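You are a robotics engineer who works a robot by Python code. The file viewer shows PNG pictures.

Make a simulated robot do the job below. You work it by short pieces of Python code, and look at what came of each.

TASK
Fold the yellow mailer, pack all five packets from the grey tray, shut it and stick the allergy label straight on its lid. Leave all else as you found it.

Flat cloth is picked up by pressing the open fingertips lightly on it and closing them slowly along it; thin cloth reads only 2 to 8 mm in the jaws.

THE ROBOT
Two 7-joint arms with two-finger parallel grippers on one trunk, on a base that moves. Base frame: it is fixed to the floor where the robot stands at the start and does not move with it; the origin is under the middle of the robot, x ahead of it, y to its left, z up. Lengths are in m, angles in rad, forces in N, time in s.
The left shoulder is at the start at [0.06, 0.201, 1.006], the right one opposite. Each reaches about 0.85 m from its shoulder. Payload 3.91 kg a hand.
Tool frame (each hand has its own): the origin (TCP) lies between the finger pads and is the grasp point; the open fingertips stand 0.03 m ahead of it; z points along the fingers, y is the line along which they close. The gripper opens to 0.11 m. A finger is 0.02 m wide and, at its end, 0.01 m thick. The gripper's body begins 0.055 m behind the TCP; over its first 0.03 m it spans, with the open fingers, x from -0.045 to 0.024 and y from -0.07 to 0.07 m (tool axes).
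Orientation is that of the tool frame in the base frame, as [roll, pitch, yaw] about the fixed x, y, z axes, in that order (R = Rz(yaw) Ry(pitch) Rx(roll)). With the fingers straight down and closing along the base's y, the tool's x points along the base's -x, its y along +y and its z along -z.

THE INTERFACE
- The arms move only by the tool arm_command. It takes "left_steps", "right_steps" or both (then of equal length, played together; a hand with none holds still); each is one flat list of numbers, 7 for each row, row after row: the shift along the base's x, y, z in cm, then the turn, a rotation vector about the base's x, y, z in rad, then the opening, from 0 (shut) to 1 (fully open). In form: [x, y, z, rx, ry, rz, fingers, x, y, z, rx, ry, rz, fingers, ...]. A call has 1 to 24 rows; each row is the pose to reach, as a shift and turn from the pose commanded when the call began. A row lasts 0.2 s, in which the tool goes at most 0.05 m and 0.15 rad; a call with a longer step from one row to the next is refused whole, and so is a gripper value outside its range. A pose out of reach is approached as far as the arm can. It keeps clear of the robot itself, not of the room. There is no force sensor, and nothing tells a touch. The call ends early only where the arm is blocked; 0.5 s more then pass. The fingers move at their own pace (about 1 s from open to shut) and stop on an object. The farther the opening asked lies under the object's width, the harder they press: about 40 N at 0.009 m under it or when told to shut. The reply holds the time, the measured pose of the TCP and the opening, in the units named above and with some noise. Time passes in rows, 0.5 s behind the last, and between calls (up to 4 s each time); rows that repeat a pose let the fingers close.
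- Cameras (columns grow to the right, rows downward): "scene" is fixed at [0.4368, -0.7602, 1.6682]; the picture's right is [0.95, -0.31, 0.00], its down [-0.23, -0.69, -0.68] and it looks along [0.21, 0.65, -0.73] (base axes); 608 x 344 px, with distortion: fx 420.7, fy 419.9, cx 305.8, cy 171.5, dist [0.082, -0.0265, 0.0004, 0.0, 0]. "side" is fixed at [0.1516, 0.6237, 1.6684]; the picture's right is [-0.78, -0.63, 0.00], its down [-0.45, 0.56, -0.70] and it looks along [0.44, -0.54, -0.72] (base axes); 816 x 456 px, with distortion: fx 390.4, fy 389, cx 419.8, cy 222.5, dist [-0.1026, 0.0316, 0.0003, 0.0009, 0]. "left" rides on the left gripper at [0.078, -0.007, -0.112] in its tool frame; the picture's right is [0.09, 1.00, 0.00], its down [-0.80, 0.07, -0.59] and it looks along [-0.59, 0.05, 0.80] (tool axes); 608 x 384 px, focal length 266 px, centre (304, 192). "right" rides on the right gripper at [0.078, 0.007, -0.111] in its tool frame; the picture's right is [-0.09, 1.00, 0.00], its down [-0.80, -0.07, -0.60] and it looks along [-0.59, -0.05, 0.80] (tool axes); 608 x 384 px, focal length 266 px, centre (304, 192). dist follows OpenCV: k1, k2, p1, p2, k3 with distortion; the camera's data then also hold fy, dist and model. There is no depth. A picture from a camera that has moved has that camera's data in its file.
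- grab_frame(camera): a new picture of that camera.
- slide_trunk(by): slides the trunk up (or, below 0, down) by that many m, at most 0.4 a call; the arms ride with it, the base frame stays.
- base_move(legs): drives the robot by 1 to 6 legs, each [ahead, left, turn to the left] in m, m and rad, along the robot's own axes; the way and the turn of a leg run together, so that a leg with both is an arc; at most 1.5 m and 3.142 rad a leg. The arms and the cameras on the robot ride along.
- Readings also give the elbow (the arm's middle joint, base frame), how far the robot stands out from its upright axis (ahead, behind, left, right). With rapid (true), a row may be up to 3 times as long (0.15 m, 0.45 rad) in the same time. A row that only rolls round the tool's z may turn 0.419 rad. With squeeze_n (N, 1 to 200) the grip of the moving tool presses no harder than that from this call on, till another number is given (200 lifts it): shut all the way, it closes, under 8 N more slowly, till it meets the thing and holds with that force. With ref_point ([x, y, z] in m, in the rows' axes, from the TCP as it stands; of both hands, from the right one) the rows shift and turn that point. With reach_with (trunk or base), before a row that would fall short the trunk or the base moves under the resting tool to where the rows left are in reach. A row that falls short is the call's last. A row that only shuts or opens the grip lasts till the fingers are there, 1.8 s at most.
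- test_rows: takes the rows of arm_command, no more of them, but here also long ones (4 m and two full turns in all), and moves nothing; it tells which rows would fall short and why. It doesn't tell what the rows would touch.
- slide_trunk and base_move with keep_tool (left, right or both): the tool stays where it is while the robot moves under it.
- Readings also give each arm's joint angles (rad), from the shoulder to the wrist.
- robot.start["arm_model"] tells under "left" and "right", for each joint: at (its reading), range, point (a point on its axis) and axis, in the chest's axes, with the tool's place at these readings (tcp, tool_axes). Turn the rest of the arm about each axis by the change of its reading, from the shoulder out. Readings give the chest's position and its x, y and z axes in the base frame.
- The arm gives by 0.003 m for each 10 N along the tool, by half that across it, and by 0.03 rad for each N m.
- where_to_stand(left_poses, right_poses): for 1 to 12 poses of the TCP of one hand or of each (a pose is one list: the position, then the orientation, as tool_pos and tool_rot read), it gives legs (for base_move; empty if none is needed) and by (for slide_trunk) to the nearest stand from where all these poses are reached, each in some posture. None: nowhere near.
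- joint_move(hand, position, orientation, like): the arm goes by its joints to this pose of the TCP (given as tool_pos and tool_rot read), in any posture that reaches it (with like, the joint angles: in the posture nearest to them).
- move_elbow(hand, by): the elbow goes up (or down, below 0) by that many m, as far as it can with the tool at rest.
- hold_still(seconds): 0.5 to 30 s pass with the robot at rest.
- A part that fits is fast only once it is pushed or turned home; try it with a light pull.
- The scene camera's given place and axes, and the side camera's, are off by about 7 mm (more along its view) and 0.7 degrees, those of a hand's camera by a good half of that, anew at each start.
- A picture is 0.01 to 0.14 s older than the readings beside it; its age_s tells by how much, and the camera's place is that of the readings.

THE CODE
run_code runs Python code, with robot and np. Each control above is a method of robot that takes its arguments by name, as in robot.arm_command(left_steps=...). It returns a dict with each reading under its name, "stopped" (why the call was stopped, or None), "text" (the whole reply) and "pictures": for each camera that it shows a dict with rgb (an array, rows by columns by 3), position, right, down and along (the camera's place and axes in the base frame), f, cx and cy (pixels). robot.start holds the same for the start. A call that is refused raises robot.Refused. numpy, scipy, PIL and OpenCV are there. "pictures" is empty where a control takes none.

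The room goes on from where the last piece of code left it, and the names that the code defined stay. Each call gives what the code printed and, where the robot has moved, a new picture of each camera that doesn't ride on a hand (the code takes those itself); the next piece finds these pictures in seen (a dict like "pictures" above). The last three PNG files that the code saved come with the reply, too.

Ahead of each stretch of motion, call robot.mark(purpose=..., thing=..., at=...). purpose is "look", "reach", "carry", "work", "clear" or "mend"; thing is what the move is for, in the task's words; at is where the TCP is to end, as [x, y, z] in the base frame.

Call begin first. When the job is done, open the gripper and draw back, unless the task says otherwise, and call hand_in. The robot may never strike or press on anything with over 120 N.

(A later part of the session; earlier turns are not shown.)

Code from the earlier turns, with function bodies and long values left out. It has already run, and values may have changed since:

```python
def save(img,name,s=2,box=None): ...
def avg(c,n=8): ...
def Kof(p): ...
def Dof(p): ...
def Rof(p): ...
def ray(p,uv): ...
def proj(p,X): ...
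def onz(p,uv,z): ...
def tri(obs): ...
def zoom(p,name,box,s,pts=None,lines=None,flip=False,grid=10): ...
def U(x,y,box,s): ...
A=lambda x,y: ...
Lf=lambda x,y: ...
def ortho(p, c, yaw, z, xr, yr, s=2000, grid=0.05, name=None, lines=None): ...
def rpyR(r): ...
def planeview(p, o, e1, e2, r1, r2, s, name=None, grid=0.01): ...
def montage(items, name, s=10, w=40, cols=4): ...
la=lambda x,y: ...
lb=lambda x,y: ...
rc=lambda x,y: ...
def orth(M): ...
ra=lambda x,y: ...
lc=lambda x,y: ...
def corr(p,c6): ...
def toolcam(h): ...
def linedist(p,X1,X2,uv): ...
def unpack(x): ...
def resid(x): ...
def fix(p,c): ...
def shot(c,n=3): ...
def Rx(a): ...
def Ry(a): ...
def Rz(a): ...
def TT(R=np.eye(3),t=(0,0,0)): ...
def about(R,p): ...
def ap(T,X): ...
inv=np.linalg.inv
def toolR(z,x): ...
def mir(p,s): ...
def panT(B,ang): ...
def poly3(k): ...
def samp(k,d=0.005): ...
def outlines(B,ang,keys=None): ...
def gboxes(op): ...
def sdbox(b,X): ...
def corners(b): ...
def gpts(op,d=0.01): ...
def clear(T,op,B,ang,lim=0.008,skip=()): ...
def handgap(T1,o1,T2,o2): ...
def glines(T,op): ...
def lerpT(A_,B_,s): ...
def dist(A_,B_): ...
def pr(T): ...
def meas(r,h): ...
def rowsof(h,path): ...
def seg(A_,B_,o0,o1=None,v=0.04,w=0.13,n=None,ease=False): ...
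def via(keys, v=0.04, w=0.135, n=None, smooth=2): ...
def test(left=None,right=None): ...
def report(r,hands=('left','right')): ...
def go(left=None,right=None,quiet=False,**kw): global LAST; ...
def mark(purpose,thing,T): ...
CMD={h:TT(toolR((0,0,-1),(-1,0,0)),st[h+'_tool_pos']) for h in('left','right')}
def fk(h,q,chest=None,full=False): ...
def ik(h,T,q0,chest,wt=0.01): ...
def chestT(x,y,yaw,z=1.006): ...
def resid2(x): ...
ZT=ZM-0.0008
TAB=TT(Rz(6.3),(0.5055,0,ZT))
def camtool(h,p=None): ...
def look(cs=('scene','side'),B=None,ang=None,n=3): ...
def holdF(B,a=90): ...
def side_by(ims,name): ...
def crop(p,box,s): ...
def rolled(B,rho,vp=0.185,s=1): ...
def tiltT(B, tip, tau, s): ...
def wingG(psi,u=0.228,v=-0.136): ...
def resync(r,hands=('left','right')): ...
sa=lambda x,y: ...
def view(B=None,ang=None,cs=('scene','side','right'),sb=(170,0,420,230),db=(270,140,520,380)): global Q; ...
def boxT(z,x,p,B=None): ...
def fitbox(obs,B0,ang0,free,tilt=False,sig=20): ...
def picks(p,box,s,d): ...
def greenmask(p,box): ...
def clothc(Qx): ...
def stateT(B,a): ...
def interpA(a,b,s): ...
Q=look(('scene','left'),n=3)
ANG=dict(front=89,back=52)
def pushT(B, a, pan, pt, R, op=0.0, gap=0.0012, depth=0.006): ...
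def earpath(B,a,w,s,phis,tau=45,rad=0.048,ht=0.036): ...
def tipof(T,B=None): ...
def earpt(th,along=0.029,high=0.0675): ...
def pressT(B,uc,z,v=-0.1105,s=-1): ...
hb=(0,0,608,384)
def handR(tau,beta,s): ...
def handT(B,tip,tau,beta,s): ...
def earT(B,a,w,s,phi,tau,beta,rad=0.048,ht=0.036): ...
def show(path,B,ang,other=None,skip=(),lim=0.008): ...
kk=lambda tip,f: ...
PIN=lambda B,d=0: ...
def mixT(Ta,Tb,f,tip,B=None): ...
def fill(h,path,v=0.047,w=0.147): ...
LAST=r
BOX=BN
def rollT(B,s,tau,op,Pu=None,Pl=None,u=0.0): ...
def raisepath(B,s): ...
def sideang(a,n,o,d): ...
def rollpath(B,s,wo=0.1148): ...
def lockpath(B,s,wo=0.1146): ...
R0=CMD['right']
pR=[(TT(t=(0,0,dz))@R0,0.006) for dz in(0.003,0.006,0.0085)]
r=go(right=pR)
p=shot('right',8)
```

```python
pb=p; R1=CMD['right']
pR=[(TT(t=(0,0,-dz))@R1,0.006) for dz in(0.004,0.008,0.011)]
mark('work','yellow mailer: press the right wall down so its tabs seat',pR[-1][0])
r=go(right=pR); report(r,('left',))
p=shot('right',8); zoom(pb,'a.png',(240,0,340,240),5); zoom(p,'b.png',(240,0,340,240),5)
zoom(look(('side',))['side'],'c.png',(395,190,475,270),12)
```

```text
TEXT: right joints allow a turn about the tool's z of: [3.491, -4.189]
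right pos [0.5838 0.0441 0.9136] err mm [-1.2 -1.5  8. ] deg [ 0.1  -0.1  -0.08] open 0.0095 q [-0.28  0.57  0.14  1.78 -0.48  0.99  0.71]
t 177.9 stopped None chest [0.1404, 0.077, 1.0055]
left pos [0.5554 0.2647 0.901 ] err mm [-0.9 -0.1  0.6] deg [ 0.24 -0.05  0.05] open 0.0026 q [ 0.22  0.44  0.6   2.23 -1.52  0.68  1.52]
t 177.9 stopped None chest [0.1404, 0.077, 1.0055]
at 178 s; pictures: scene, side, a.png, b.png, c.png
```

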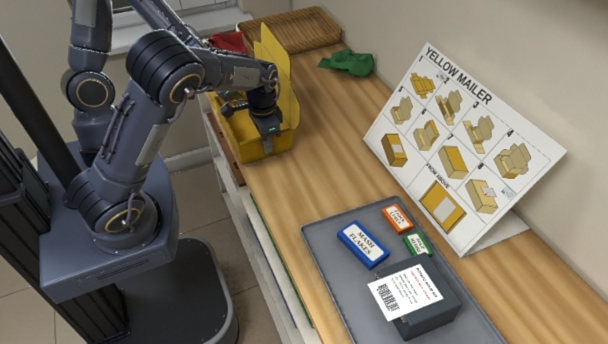

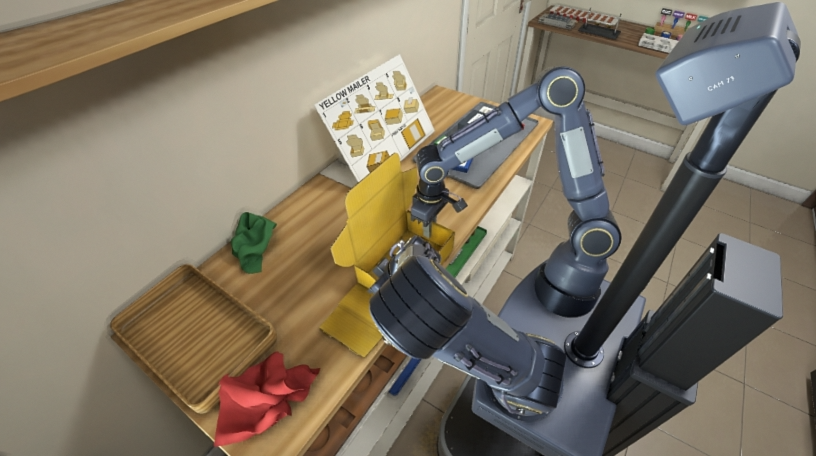

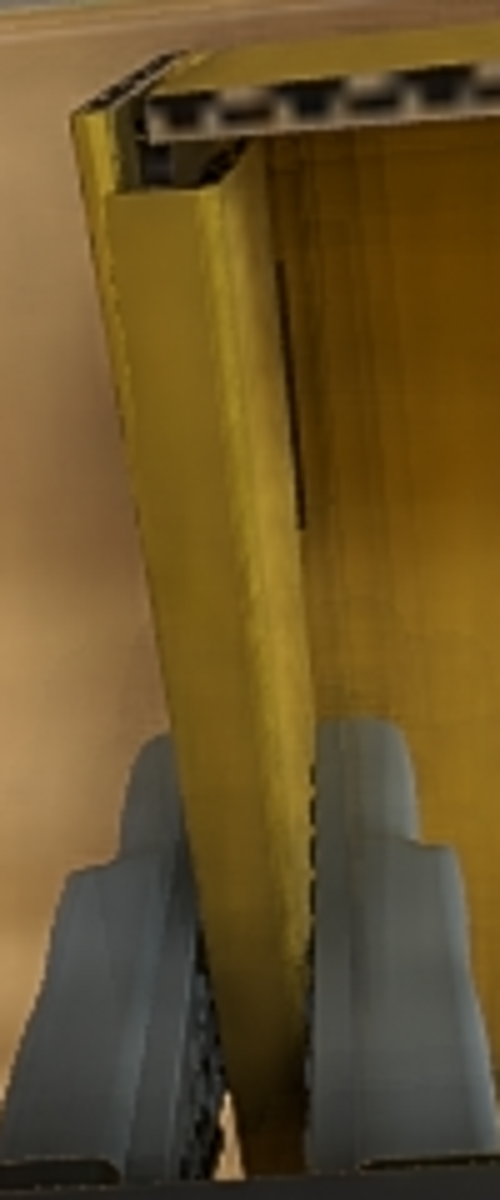

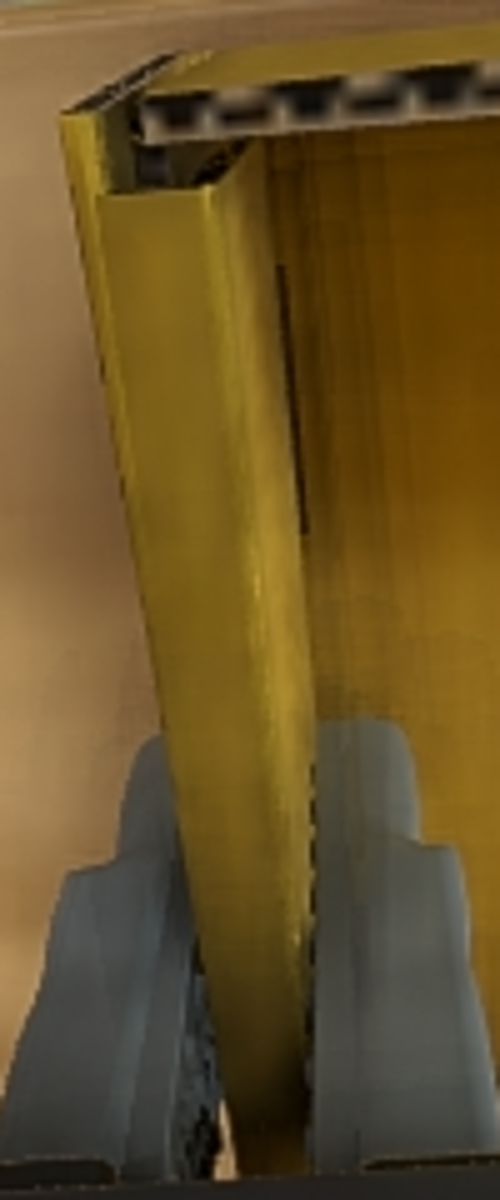

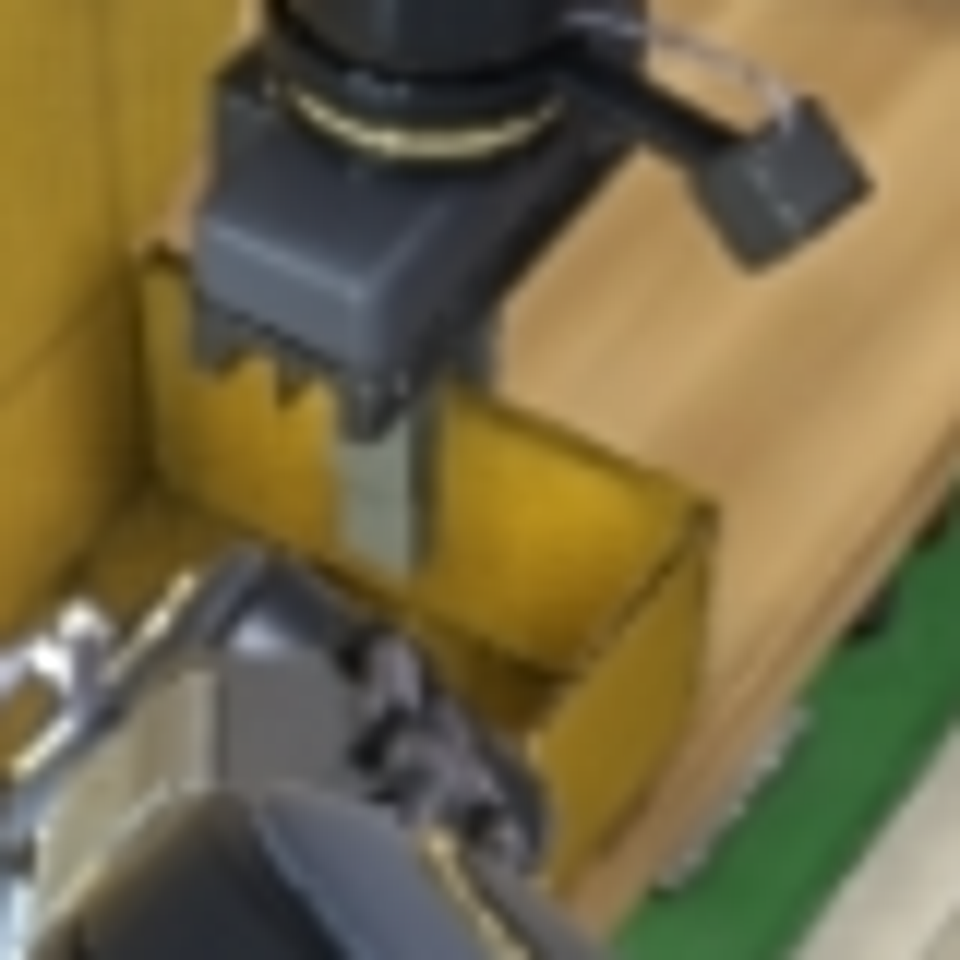

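```python
ANG=sideang(ANG,'R',90,180)
R2=TT(t=(0,0,0.0067))@CMD['right']; GR=inv(BOX)@R2
B0=BOX.copy(); BN=TAB@TT(t=(0.082,0.0,0.0008)); BR=TT(t=(0,0,0.001))@rolled(BN,8,vp=0.1143,s=-1)
L0=CMD['left']
keys=[(L0,0.024),(L0@TT(t=(0,0,-0.07)),0.024),(handT(BN,(-0.018,0.272,0.098),18,20,1),0.01),(handT(BN,(0,0.292,0.085),40,3,1),0),(handT(BN,(0,0.287,0.05),45,0,1),0),(handT(BN,(0,0.283,0.018),45,0,1),0)]
pL=[(L0,0.024)]+via(keys,v=0.03,w=0.13,smooth=1); n=len(pL)
def sm(f): f=min(1,max(0,f)); return f*f*(3-2*f)
Bs=[]
for i in range(n):
    f=sm((i+1-3)/(n-5)); g=sm((i+1-(n-5))/5)
    Bs.append(TT(t=(0,0,0.001*f))@rolled(lerpT(B0,BN,f),8*g,vp=0.1143,s=-1))
pR=[(B@GR,0.004) for B in Bs]
for (T,op),B in zip(pL,Bs): print(tipof(T,B),round(op,3),clear(T,op,B,ANG,lim=0.012),'maxY',ap(inv(TAB)@T,gpts(0))[:,1].max().round(3),(inv(TAB)@B)[1,3].round(3))
print(n,len(fill('left',pL)),len(fill('right',pR)),test(left=pL,right=pR))
```

```text
[0.0125 0.1107 0.0143] 0.024 {'tip-:base': 9.3, 'tip-:earFL': 11.8, 'fin-:earFL': 11.8, 'body:earFL': 7.0, 'tip-:earBL': 11.8, 'fin-:earBL': 11.8, 'tip+:outL': 9.4, 'table': 10.1} maxY 0.313 0.147
[-0.0021  0.1107  0.0397] 0.024 {'tip-:earFL': 11.8, 'fin-:earFL': 11.8, 'tip-:earBL': 11.8} maxY 0.313 0.147
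[-0.0167  0.1108  0.0652] 0.024 {'tip-:earFL': 11.7} maxY 0.314 0.147
[-0.021   0.1231  0.0814] 0.02 {'tip-:earFL': 10.7} maxY 0.344 0.139
[-0.0194  0.1491  0.0894] 0.015 {} maxY 0.38 0.118
[-0.0175  0.183   0.0959] 0.01 {} maxY 0.415 0.089
[-0.0131  0.2194  0.0932] 0.007 {} maxY 0.446 0.058
[-0.0085  0.2545  0.0841] 0.005 {} maxY 0.475 0.029
[-0.0037  0.2833  0.0667] 0.002 {} maxY 0.501 0.008
[-0.0001  0.2955  0.0371] 0.0 {} maxY 0.523 -0.0
[-0.      0.2893 -0.0044] 0.0 {} maxY 0.53 -0.001
[-0.      0.2815 -0.0385] 0.0 {} maxY 0.527 -0.001
12 12 12 every row is in reach
at 178 s; pictures: scene, side
```

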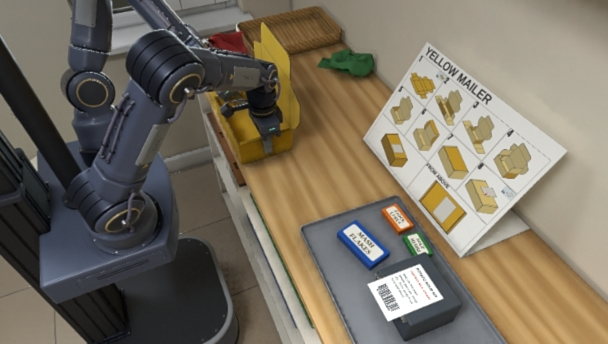

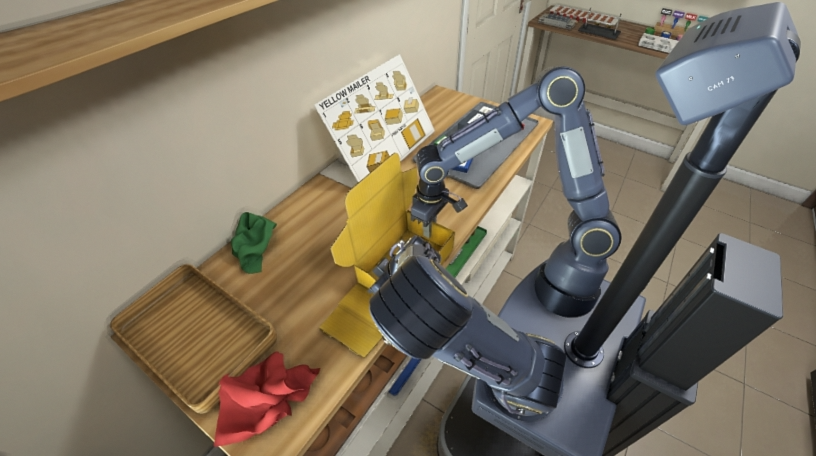

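```python
mark('reach','yellow mailer: under the left side panel',pL[-1][0])
r=go(left=pL,right=pR)
BOX=BN
view(BR,ANG,cs=('scene','side','left'),sb=(170,30,420,260),db=(290,110,540,350))
```

```text
TEXT: left joints allow a turn about the tool's z of: [3.665, -3.665] | right joints allow a turn about the tool's z of: [4.014, -3.84]
left pos [0.5522 0.3118 0.8998] err mm [-1.4  0.4  0.5] deg [-0.26  0.14 -0.14] open 0.0000 q [ 0.85  0.63  0.76  1.82  0.02  0.92 -0.19]
right pos [ 0.6004 -0.1095  0.9135] err mm [-1.5 -1.7  0.2] deg [-0.63 -0.07 -0.31] open 0.0090 q [ 0.13  0.38  0.1   1.83 -0.32  0.94  0.16]
t 180.7 stopped None chest [0.1427, 0.0772, 1.0058]
at 181 s; pictures: scene, side, a.png, b.png, c.png
```

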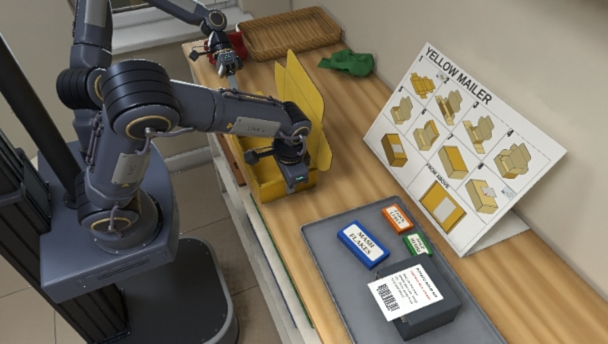

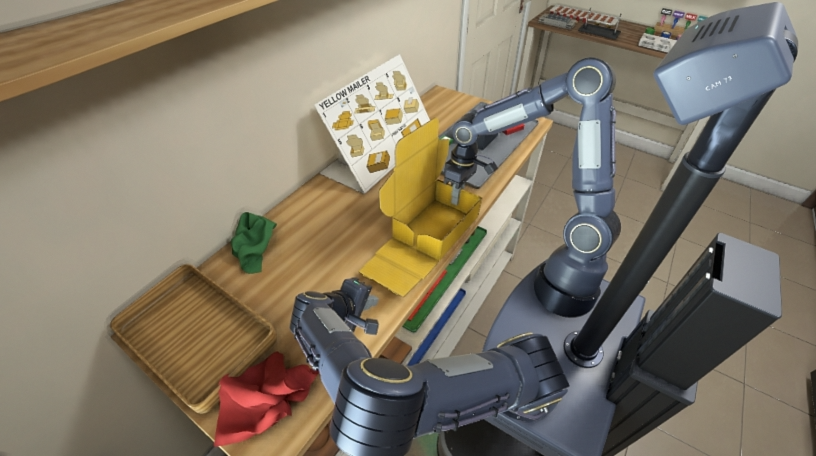

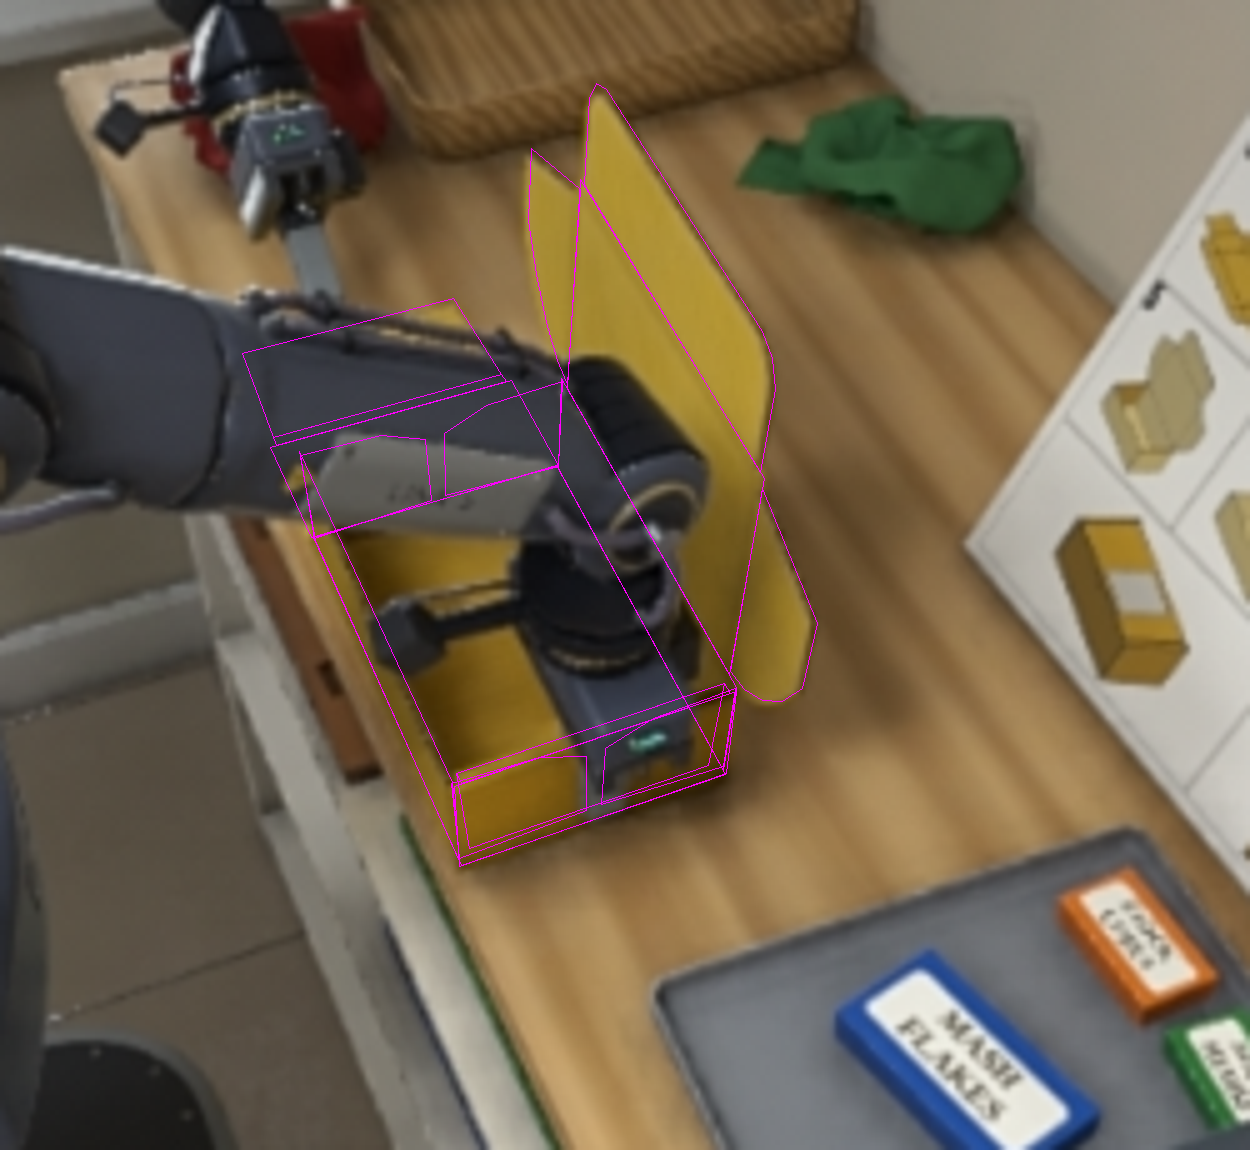

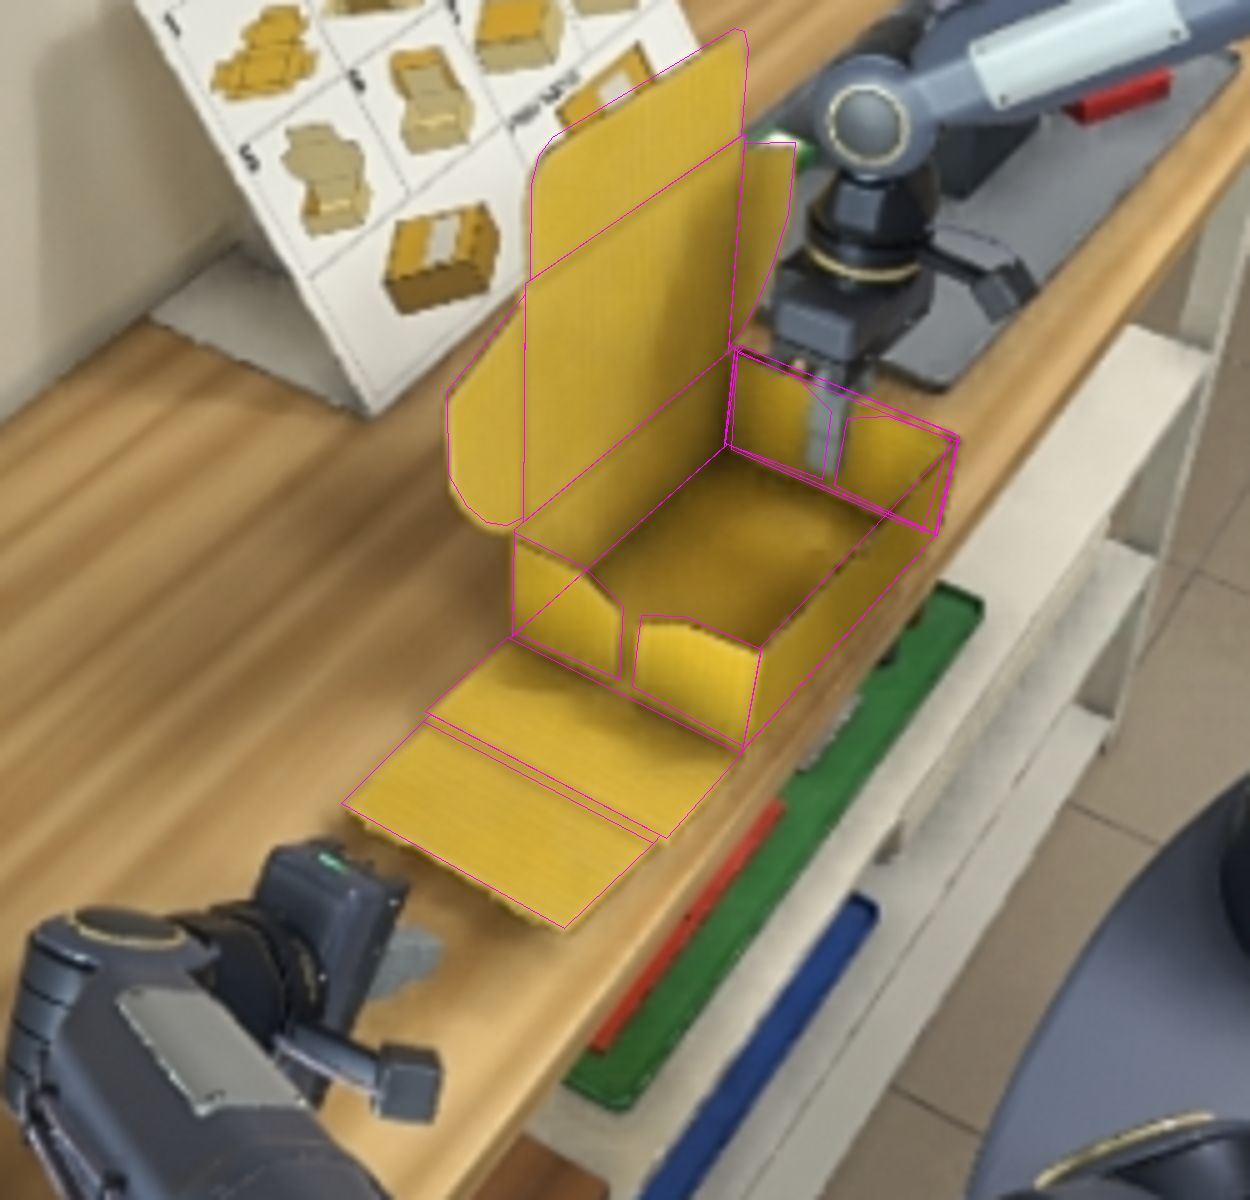

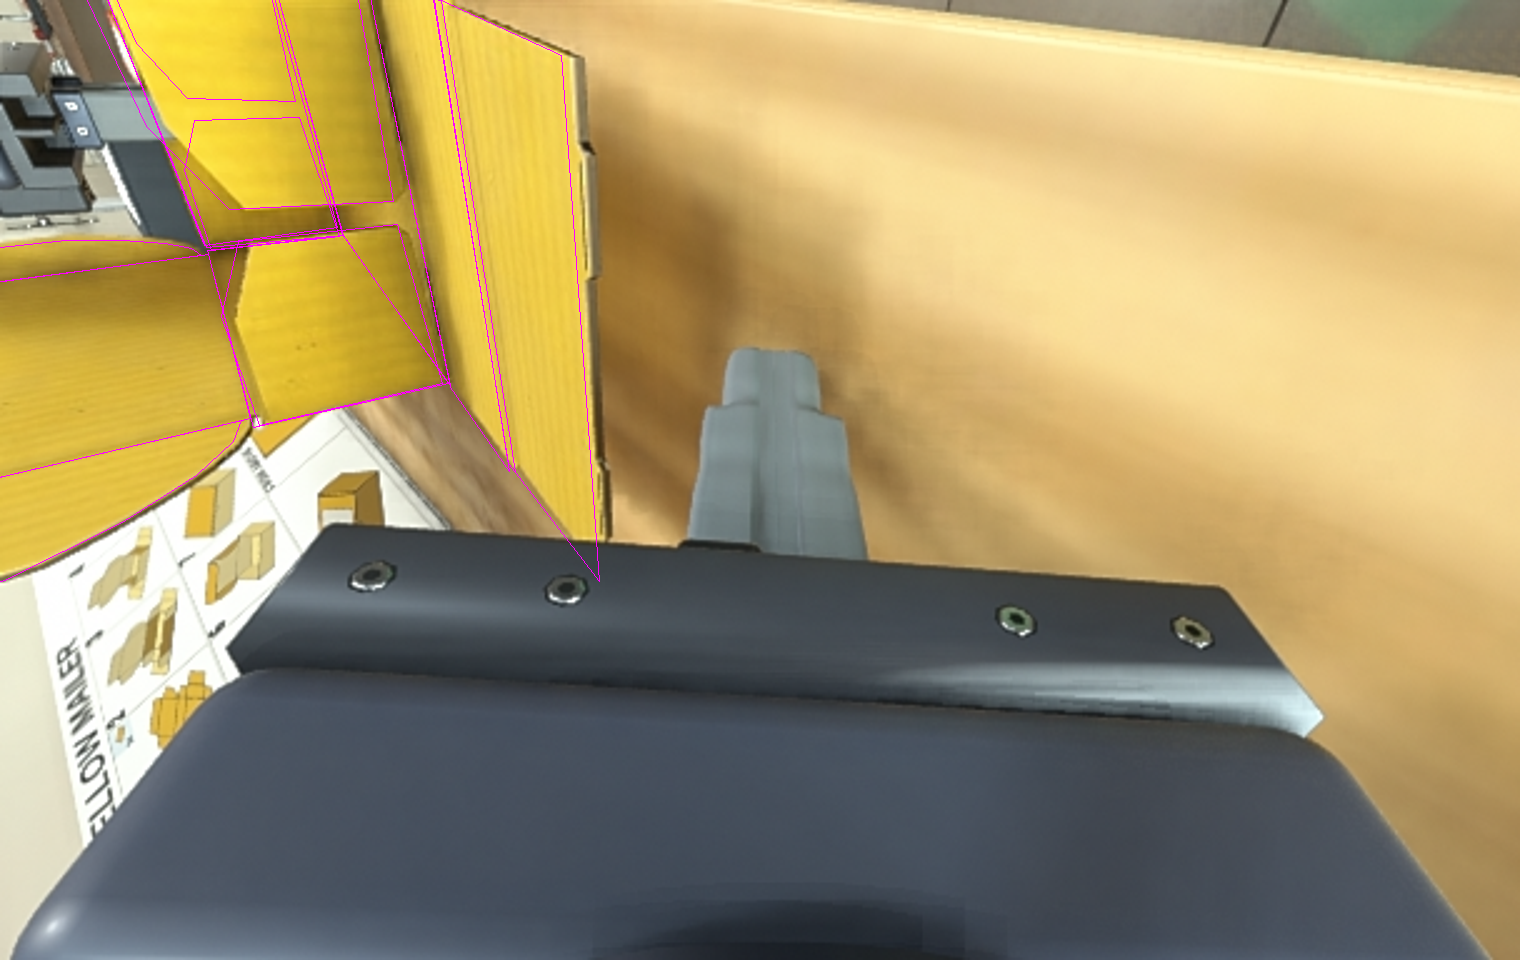

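```python
RP=raisepath(BOX,1)
pL=[(handT(BOX,(0.001,0.265,0.019),45,0,1),0),(handT(BOX,(0.002,0.249,0.026),45,0,1),0)]+[x[0] for x in RP[:-2]]+rollpath(BOX,1)
pR=[(CMD['right'],0.004)]*2+[(lerpT(BR,TT(t=(0,0,0.0003))@BN,f)@GR,0.004) for f in(0.25,0.6,0.9,1)]
print(len(pL),len(fill('left',pL)),min(handgap(T,op,BOX@GR,0.009) for T,op in pL))
t_=test(left=pL,right=pR+[pR[-1]]*(len(pL)-len(pR))); print(t_)
if t_.startswith('every'):
    mark('work','yellow mailer: raise the left side wall and roll it over the ears',pL[-1][0])
    r=go(left=pL,right=pR)
    SB=(170,30,420,260); DB=(290,110,540,350)
    view(BOX,sideang(ANG,'L',90,149),cs=('scene','side','left'),sb=SB,db=DB)
```

```text
21 21 0.0937
every row is in reach
TEXT: left joints allow a turn about the tool's z of: [4.363, -3.316] | right joints allow a turn about the tool's z of: [4.014, -3.84]
left pos [0.5769 0.1046 0.9186] err mm [-1.4 -1.3  0.5] deg [-0.15 -0.02 -0.19] open 0.0351 q [-0.41  0.74  0.25  1.61 -0.52  1.08  0.92]
right pos [ 0.5988 -0.1029  0.9141] err mm [-2.3 -2.4  1.5] deg [ 0.05 -0.11 -0.25] open 0.0090 q [ 0.01  0.4   0.06  1.85 -0.46  0.96  0.33]
t 185.3 stopped None chest [0.1416, 0.0775, 1.0067]
at 185 s; pictures: scene, side, a.png, b.png, c.png
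```

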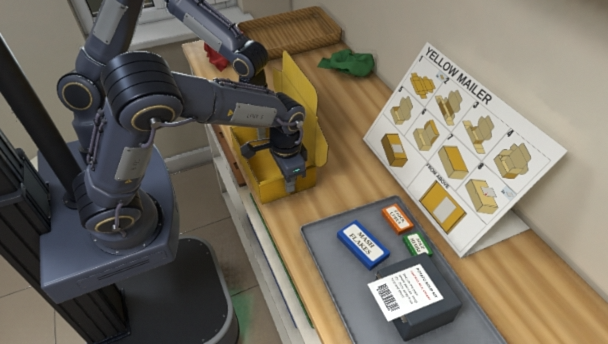

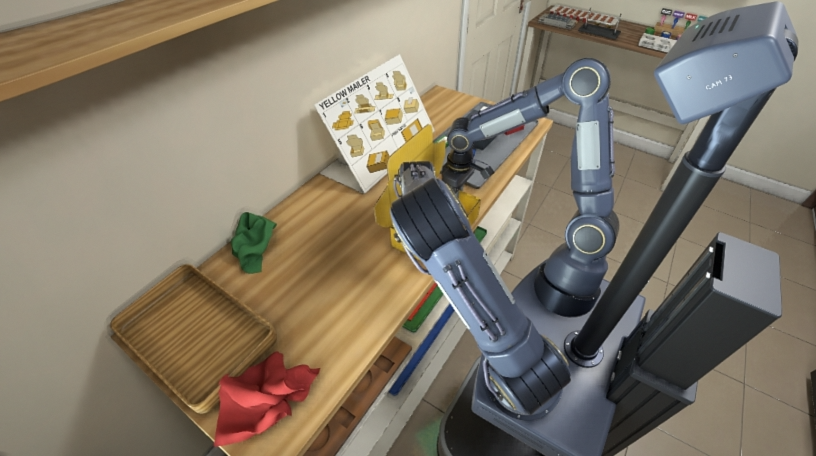

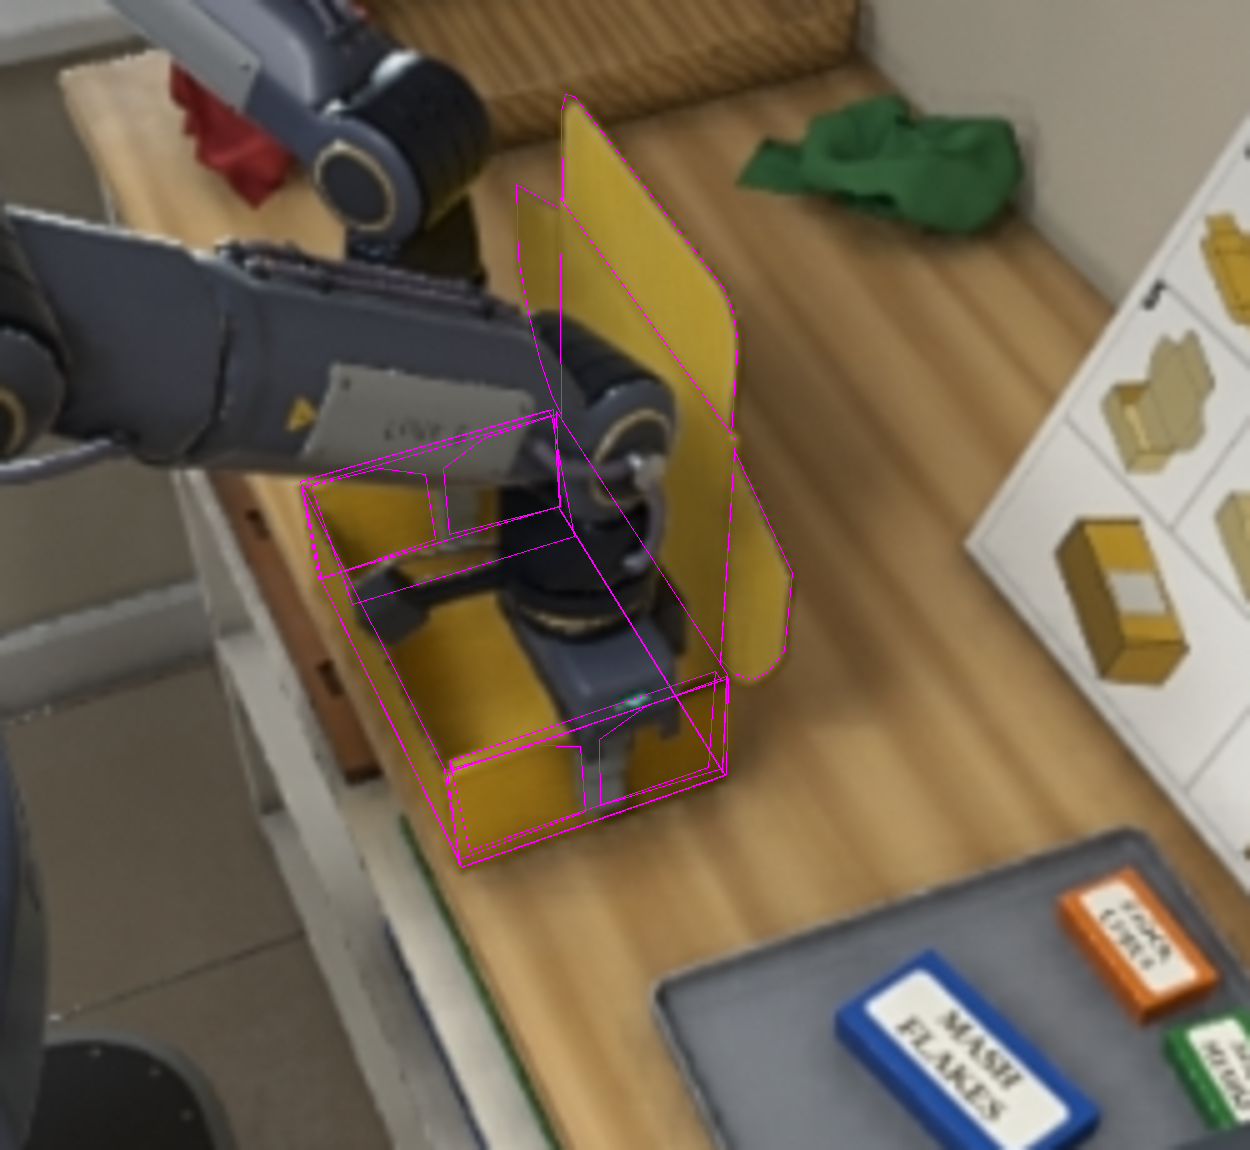

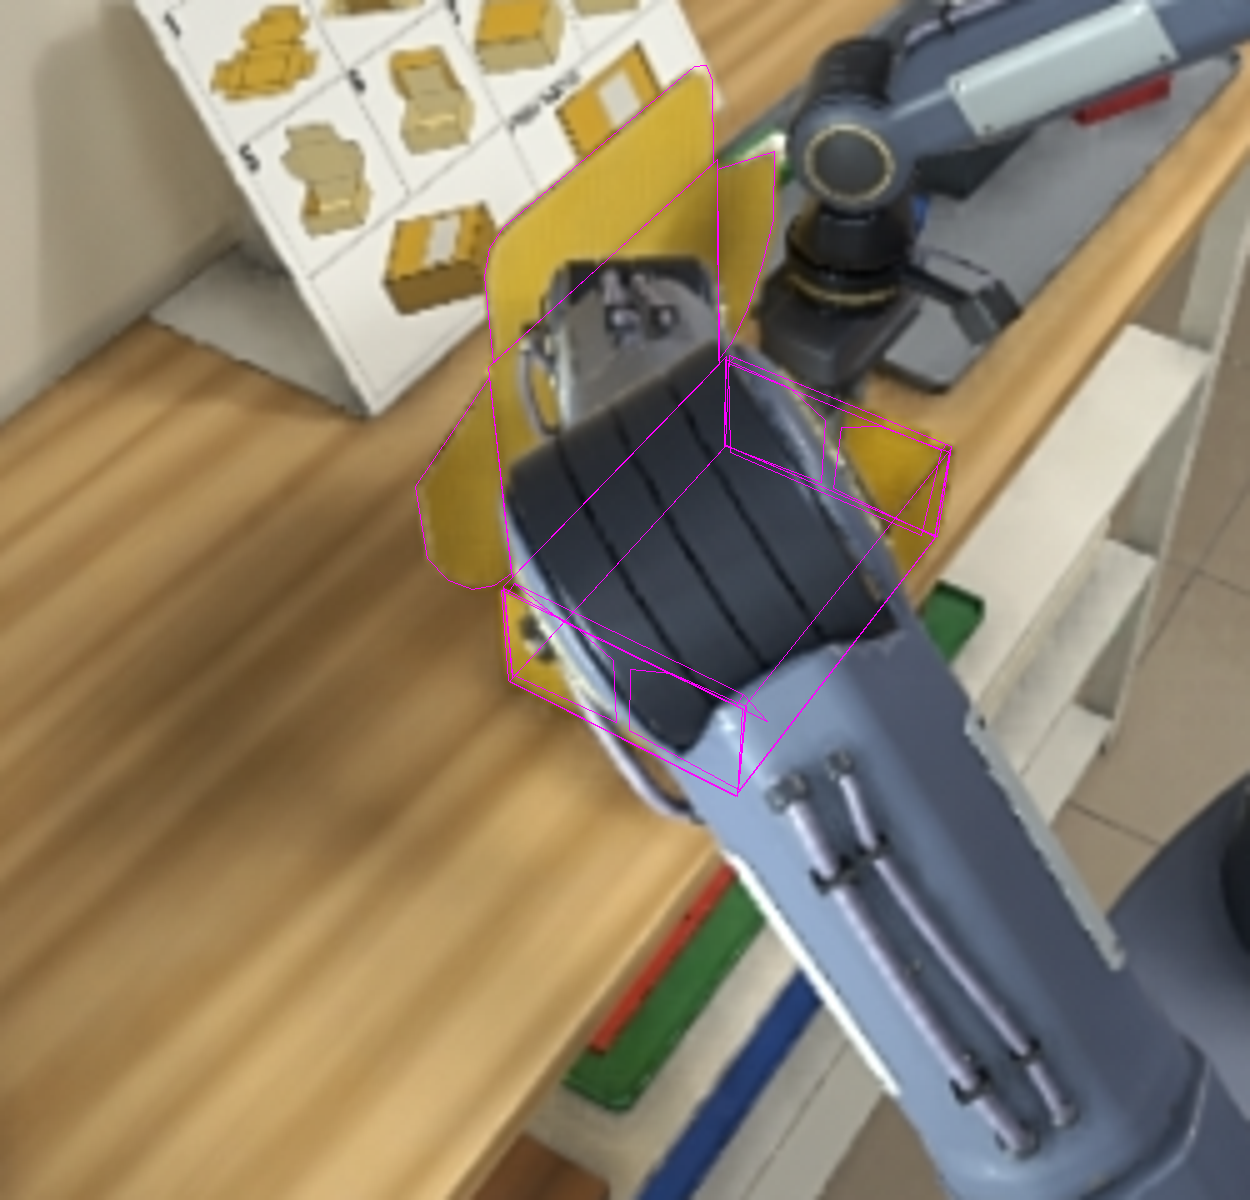

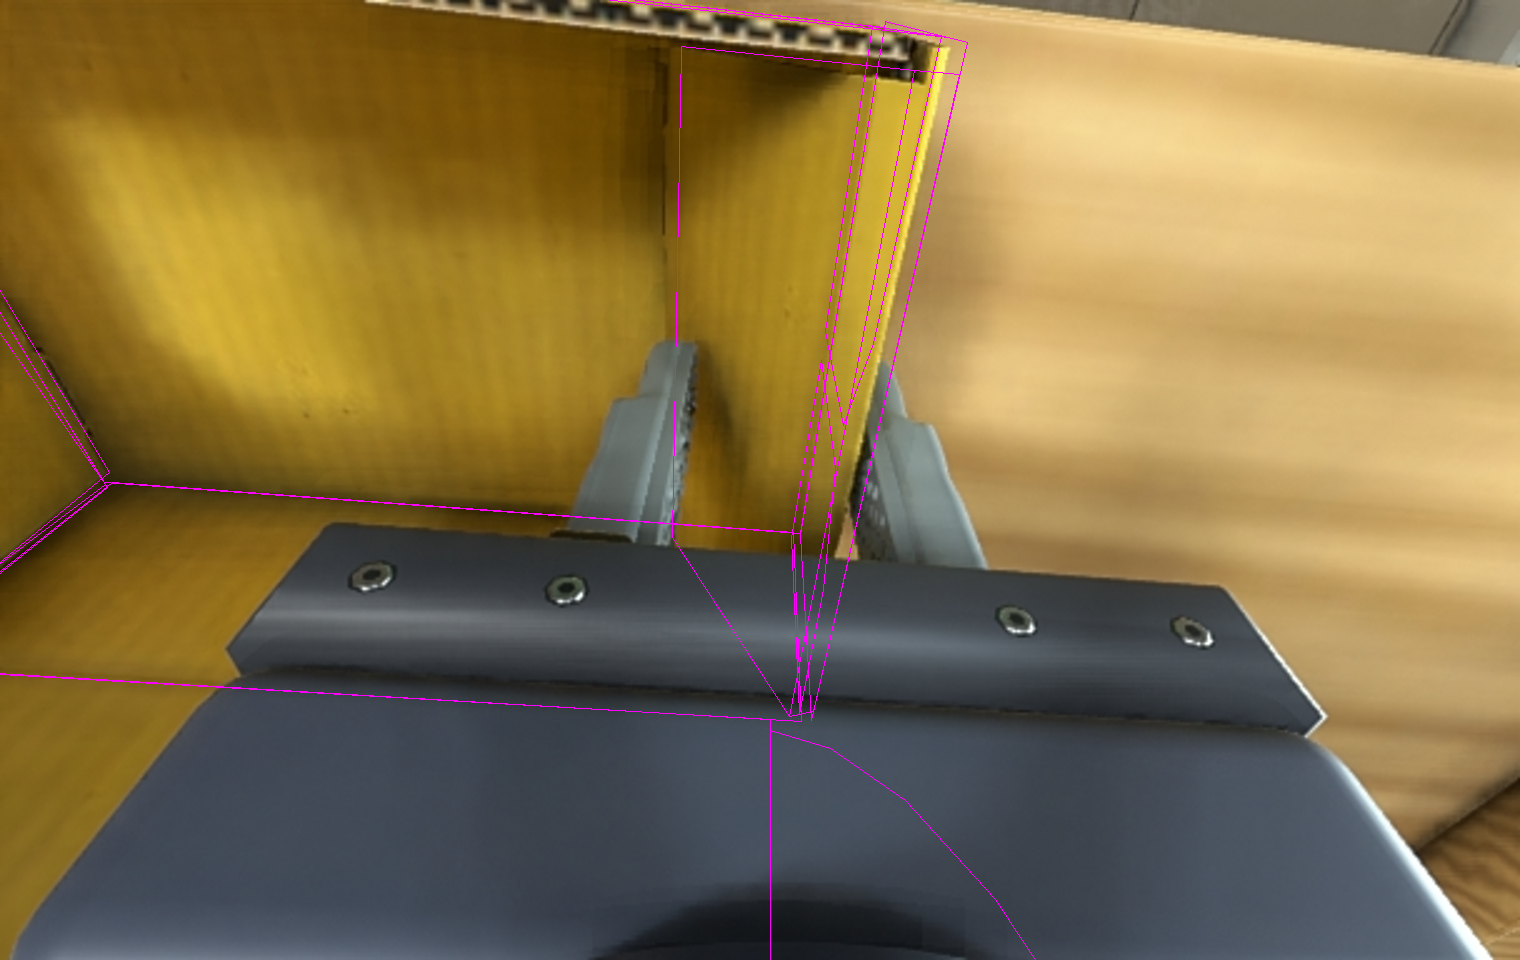

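```python
wo=0.1146-0.0012
pL=[rollT(BOX,1,0,op,Pl=(wo,z),u=0.002) for op,z in((0.029,0.0235),(0.022,0.0245),(0.016,0.026),(0.011,0.027))]
T,_=rollT(BOX,1,0,0.0088,Pl=(wo,0.0275),u=0.002); pL+=[(T,0.006),(T,0.006)]
mark('work','yellow mailer: press the left inner wall out against the ears',pL[-1][0])
r=go(left=pL,squeeze_n=20); report(r,('right',))
pb=shot('left',8); zoom(pb,'a.png',(0,0,608,384),2.5); zoom(pb,'b.png',(270,0,370,240),5)
zoom(shot('right',8),'c.png',(0,0,608,384),2.5)
```

```text
TEXT: left joints allow a turn about the tool's z of: [4.363, -3.316]
left pos [0.5758 0.1149 0.9188] err mm [-1.2 -2.7  1.2] deg [-0.77 -0.09 -0.02] open 0.0176 q [-0.39  0.72  0.25  1.64 -0.52  1.06  0.9 ]
t 187.1 stopped None chest [0.1416, 0.0777, 1.0068]
right pos [ 0.5991 -0.1008  0.9153] err mm [-2.  -0.3  2.7] deg [ 0.59 -0.34 -0.13] open 0.0090 q [ 0.01  0.4   0.06  1.85 -0.46  0.96  0.32]
t 187.1 stopped None chest [0.1416, 0.0777, 1.0068]
at 187 s; pictures: scene, side, a.png, b.png, c.png
```

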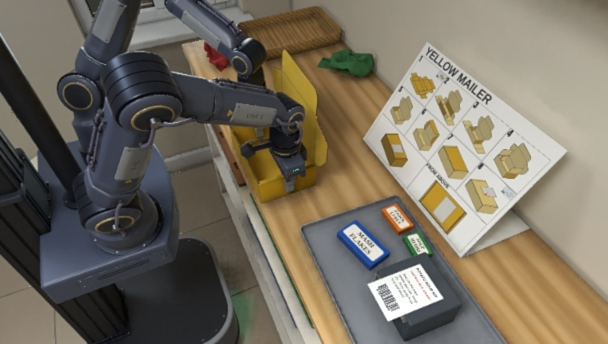

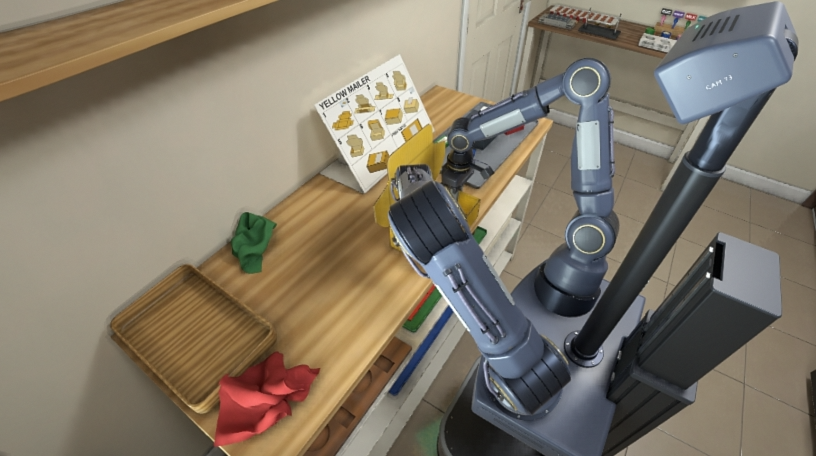

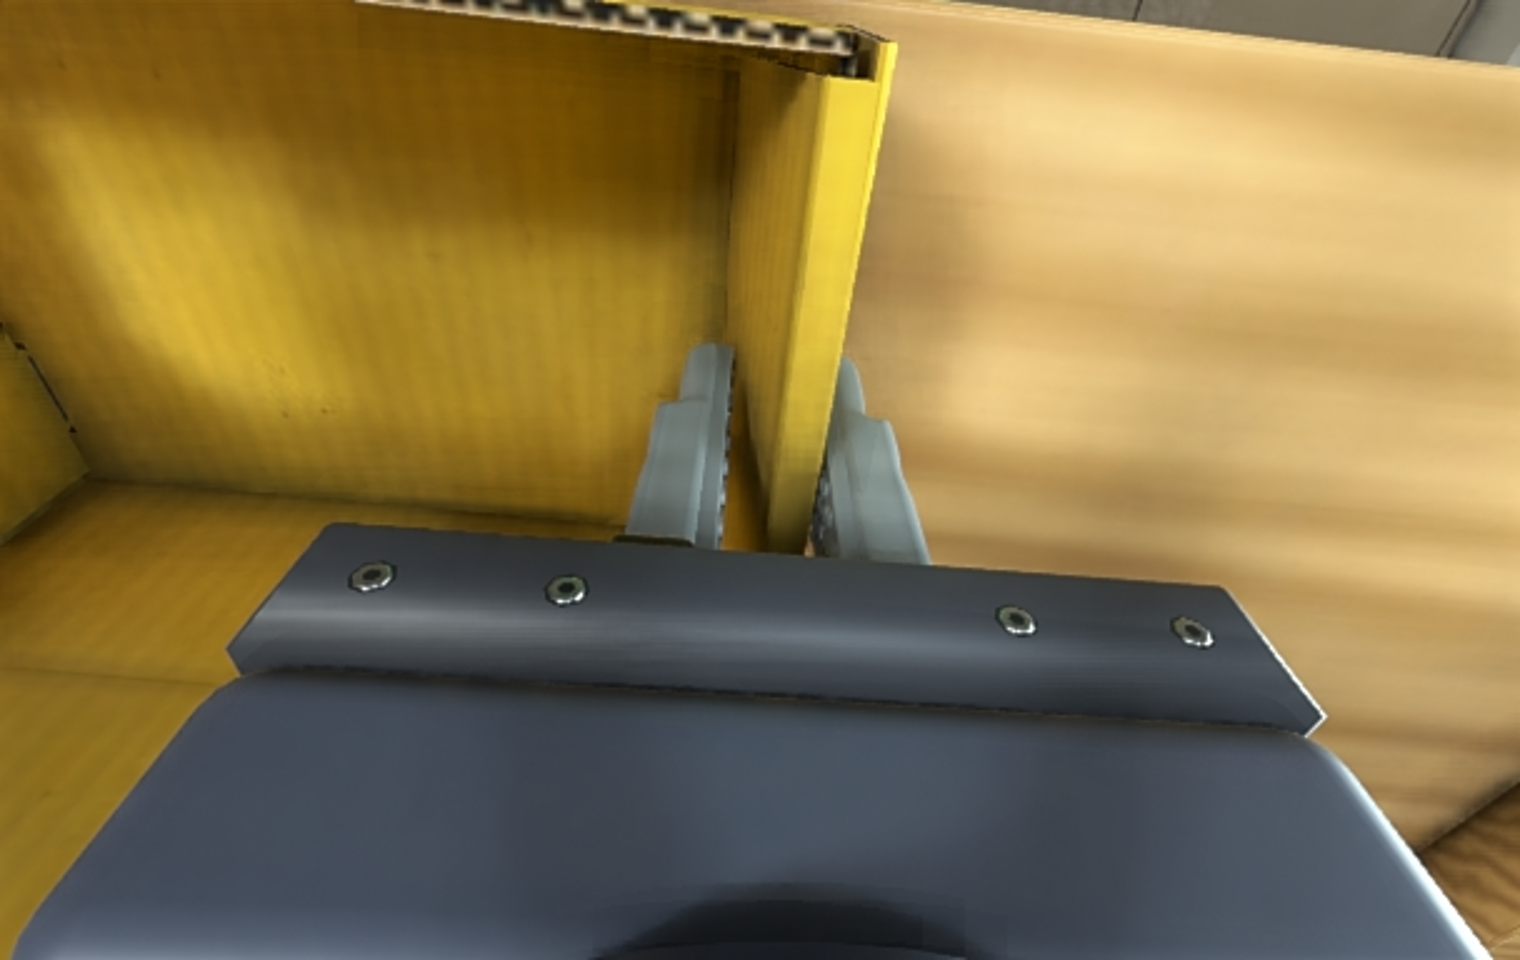

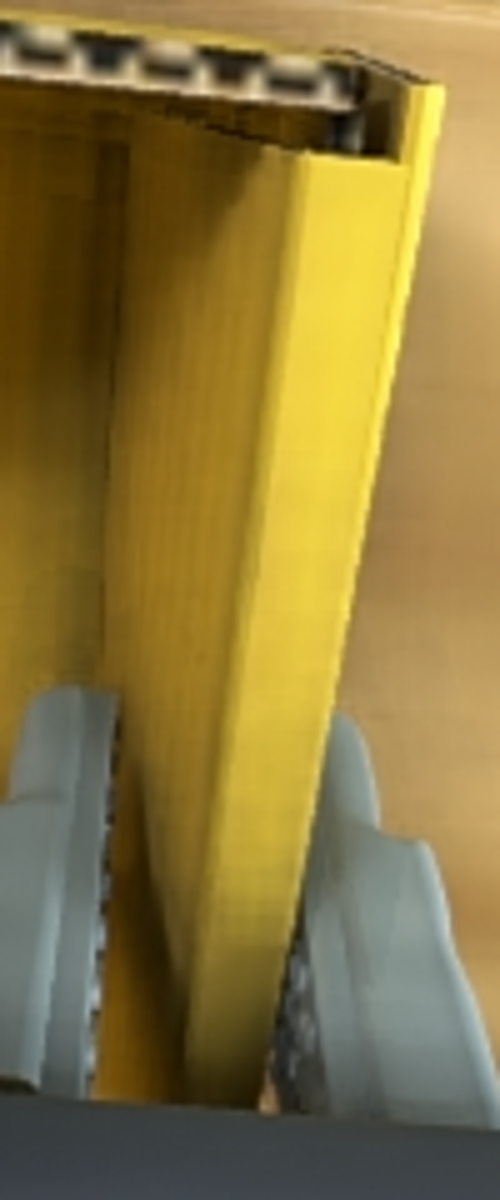

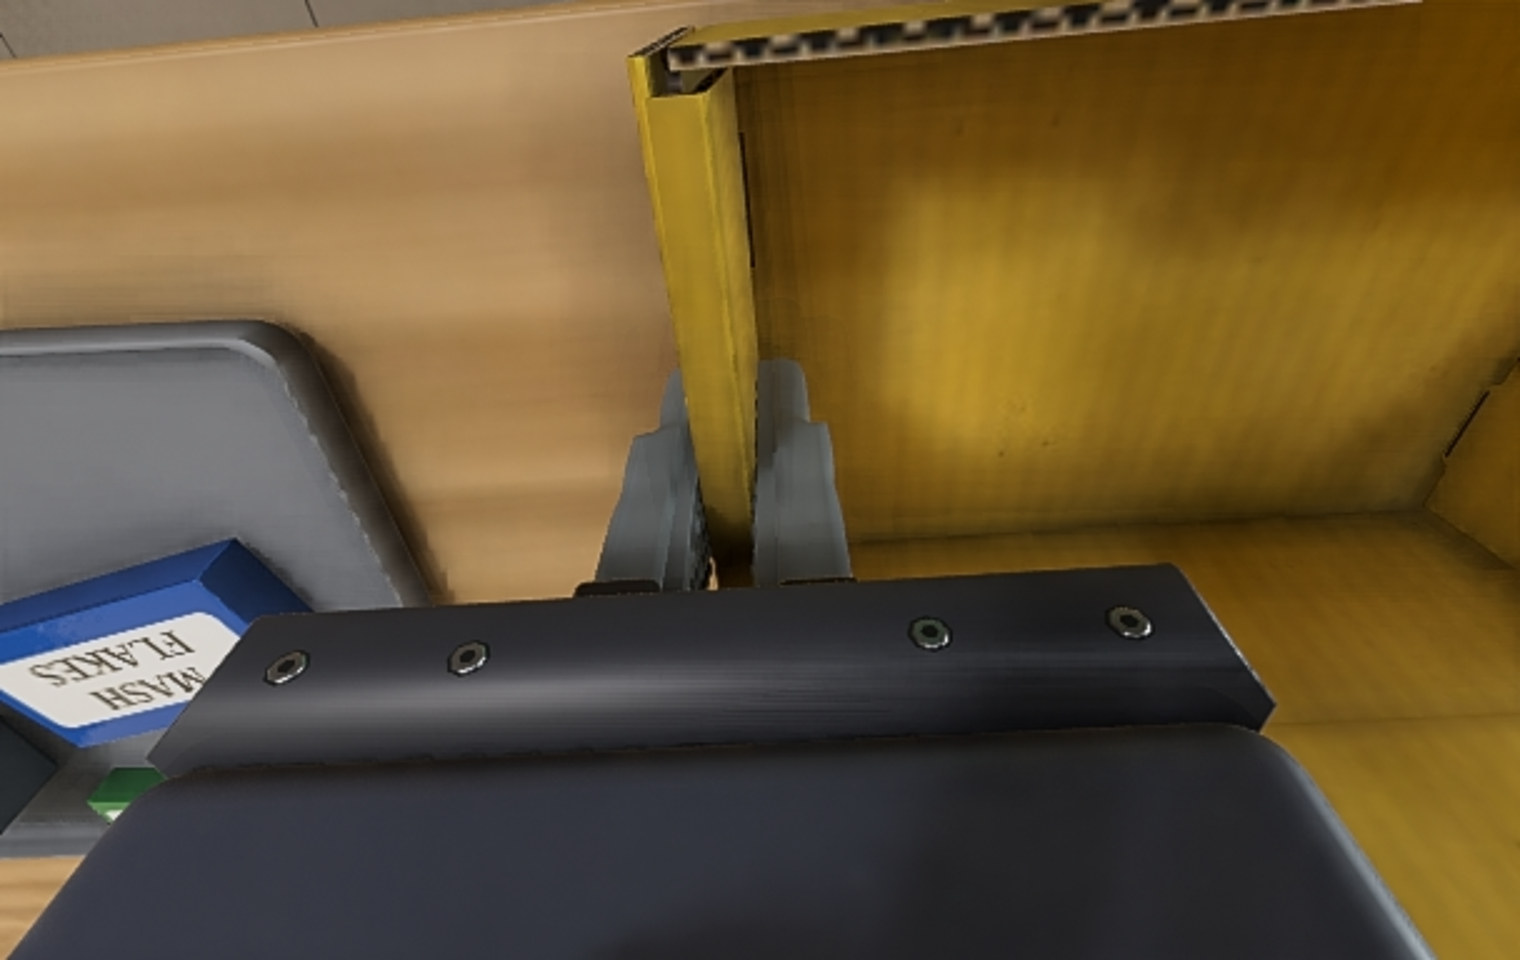

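```python
g=robot.grab_frame(camera='left'); print(g['text'][:420])
zoom(shot('left',8),'a.png',(270,0,370,240),5)
zoom(pb,'b.png',(0,110,70,220),10)
```

```text
taken
at 187 s; pictures: a.png, b.png
```

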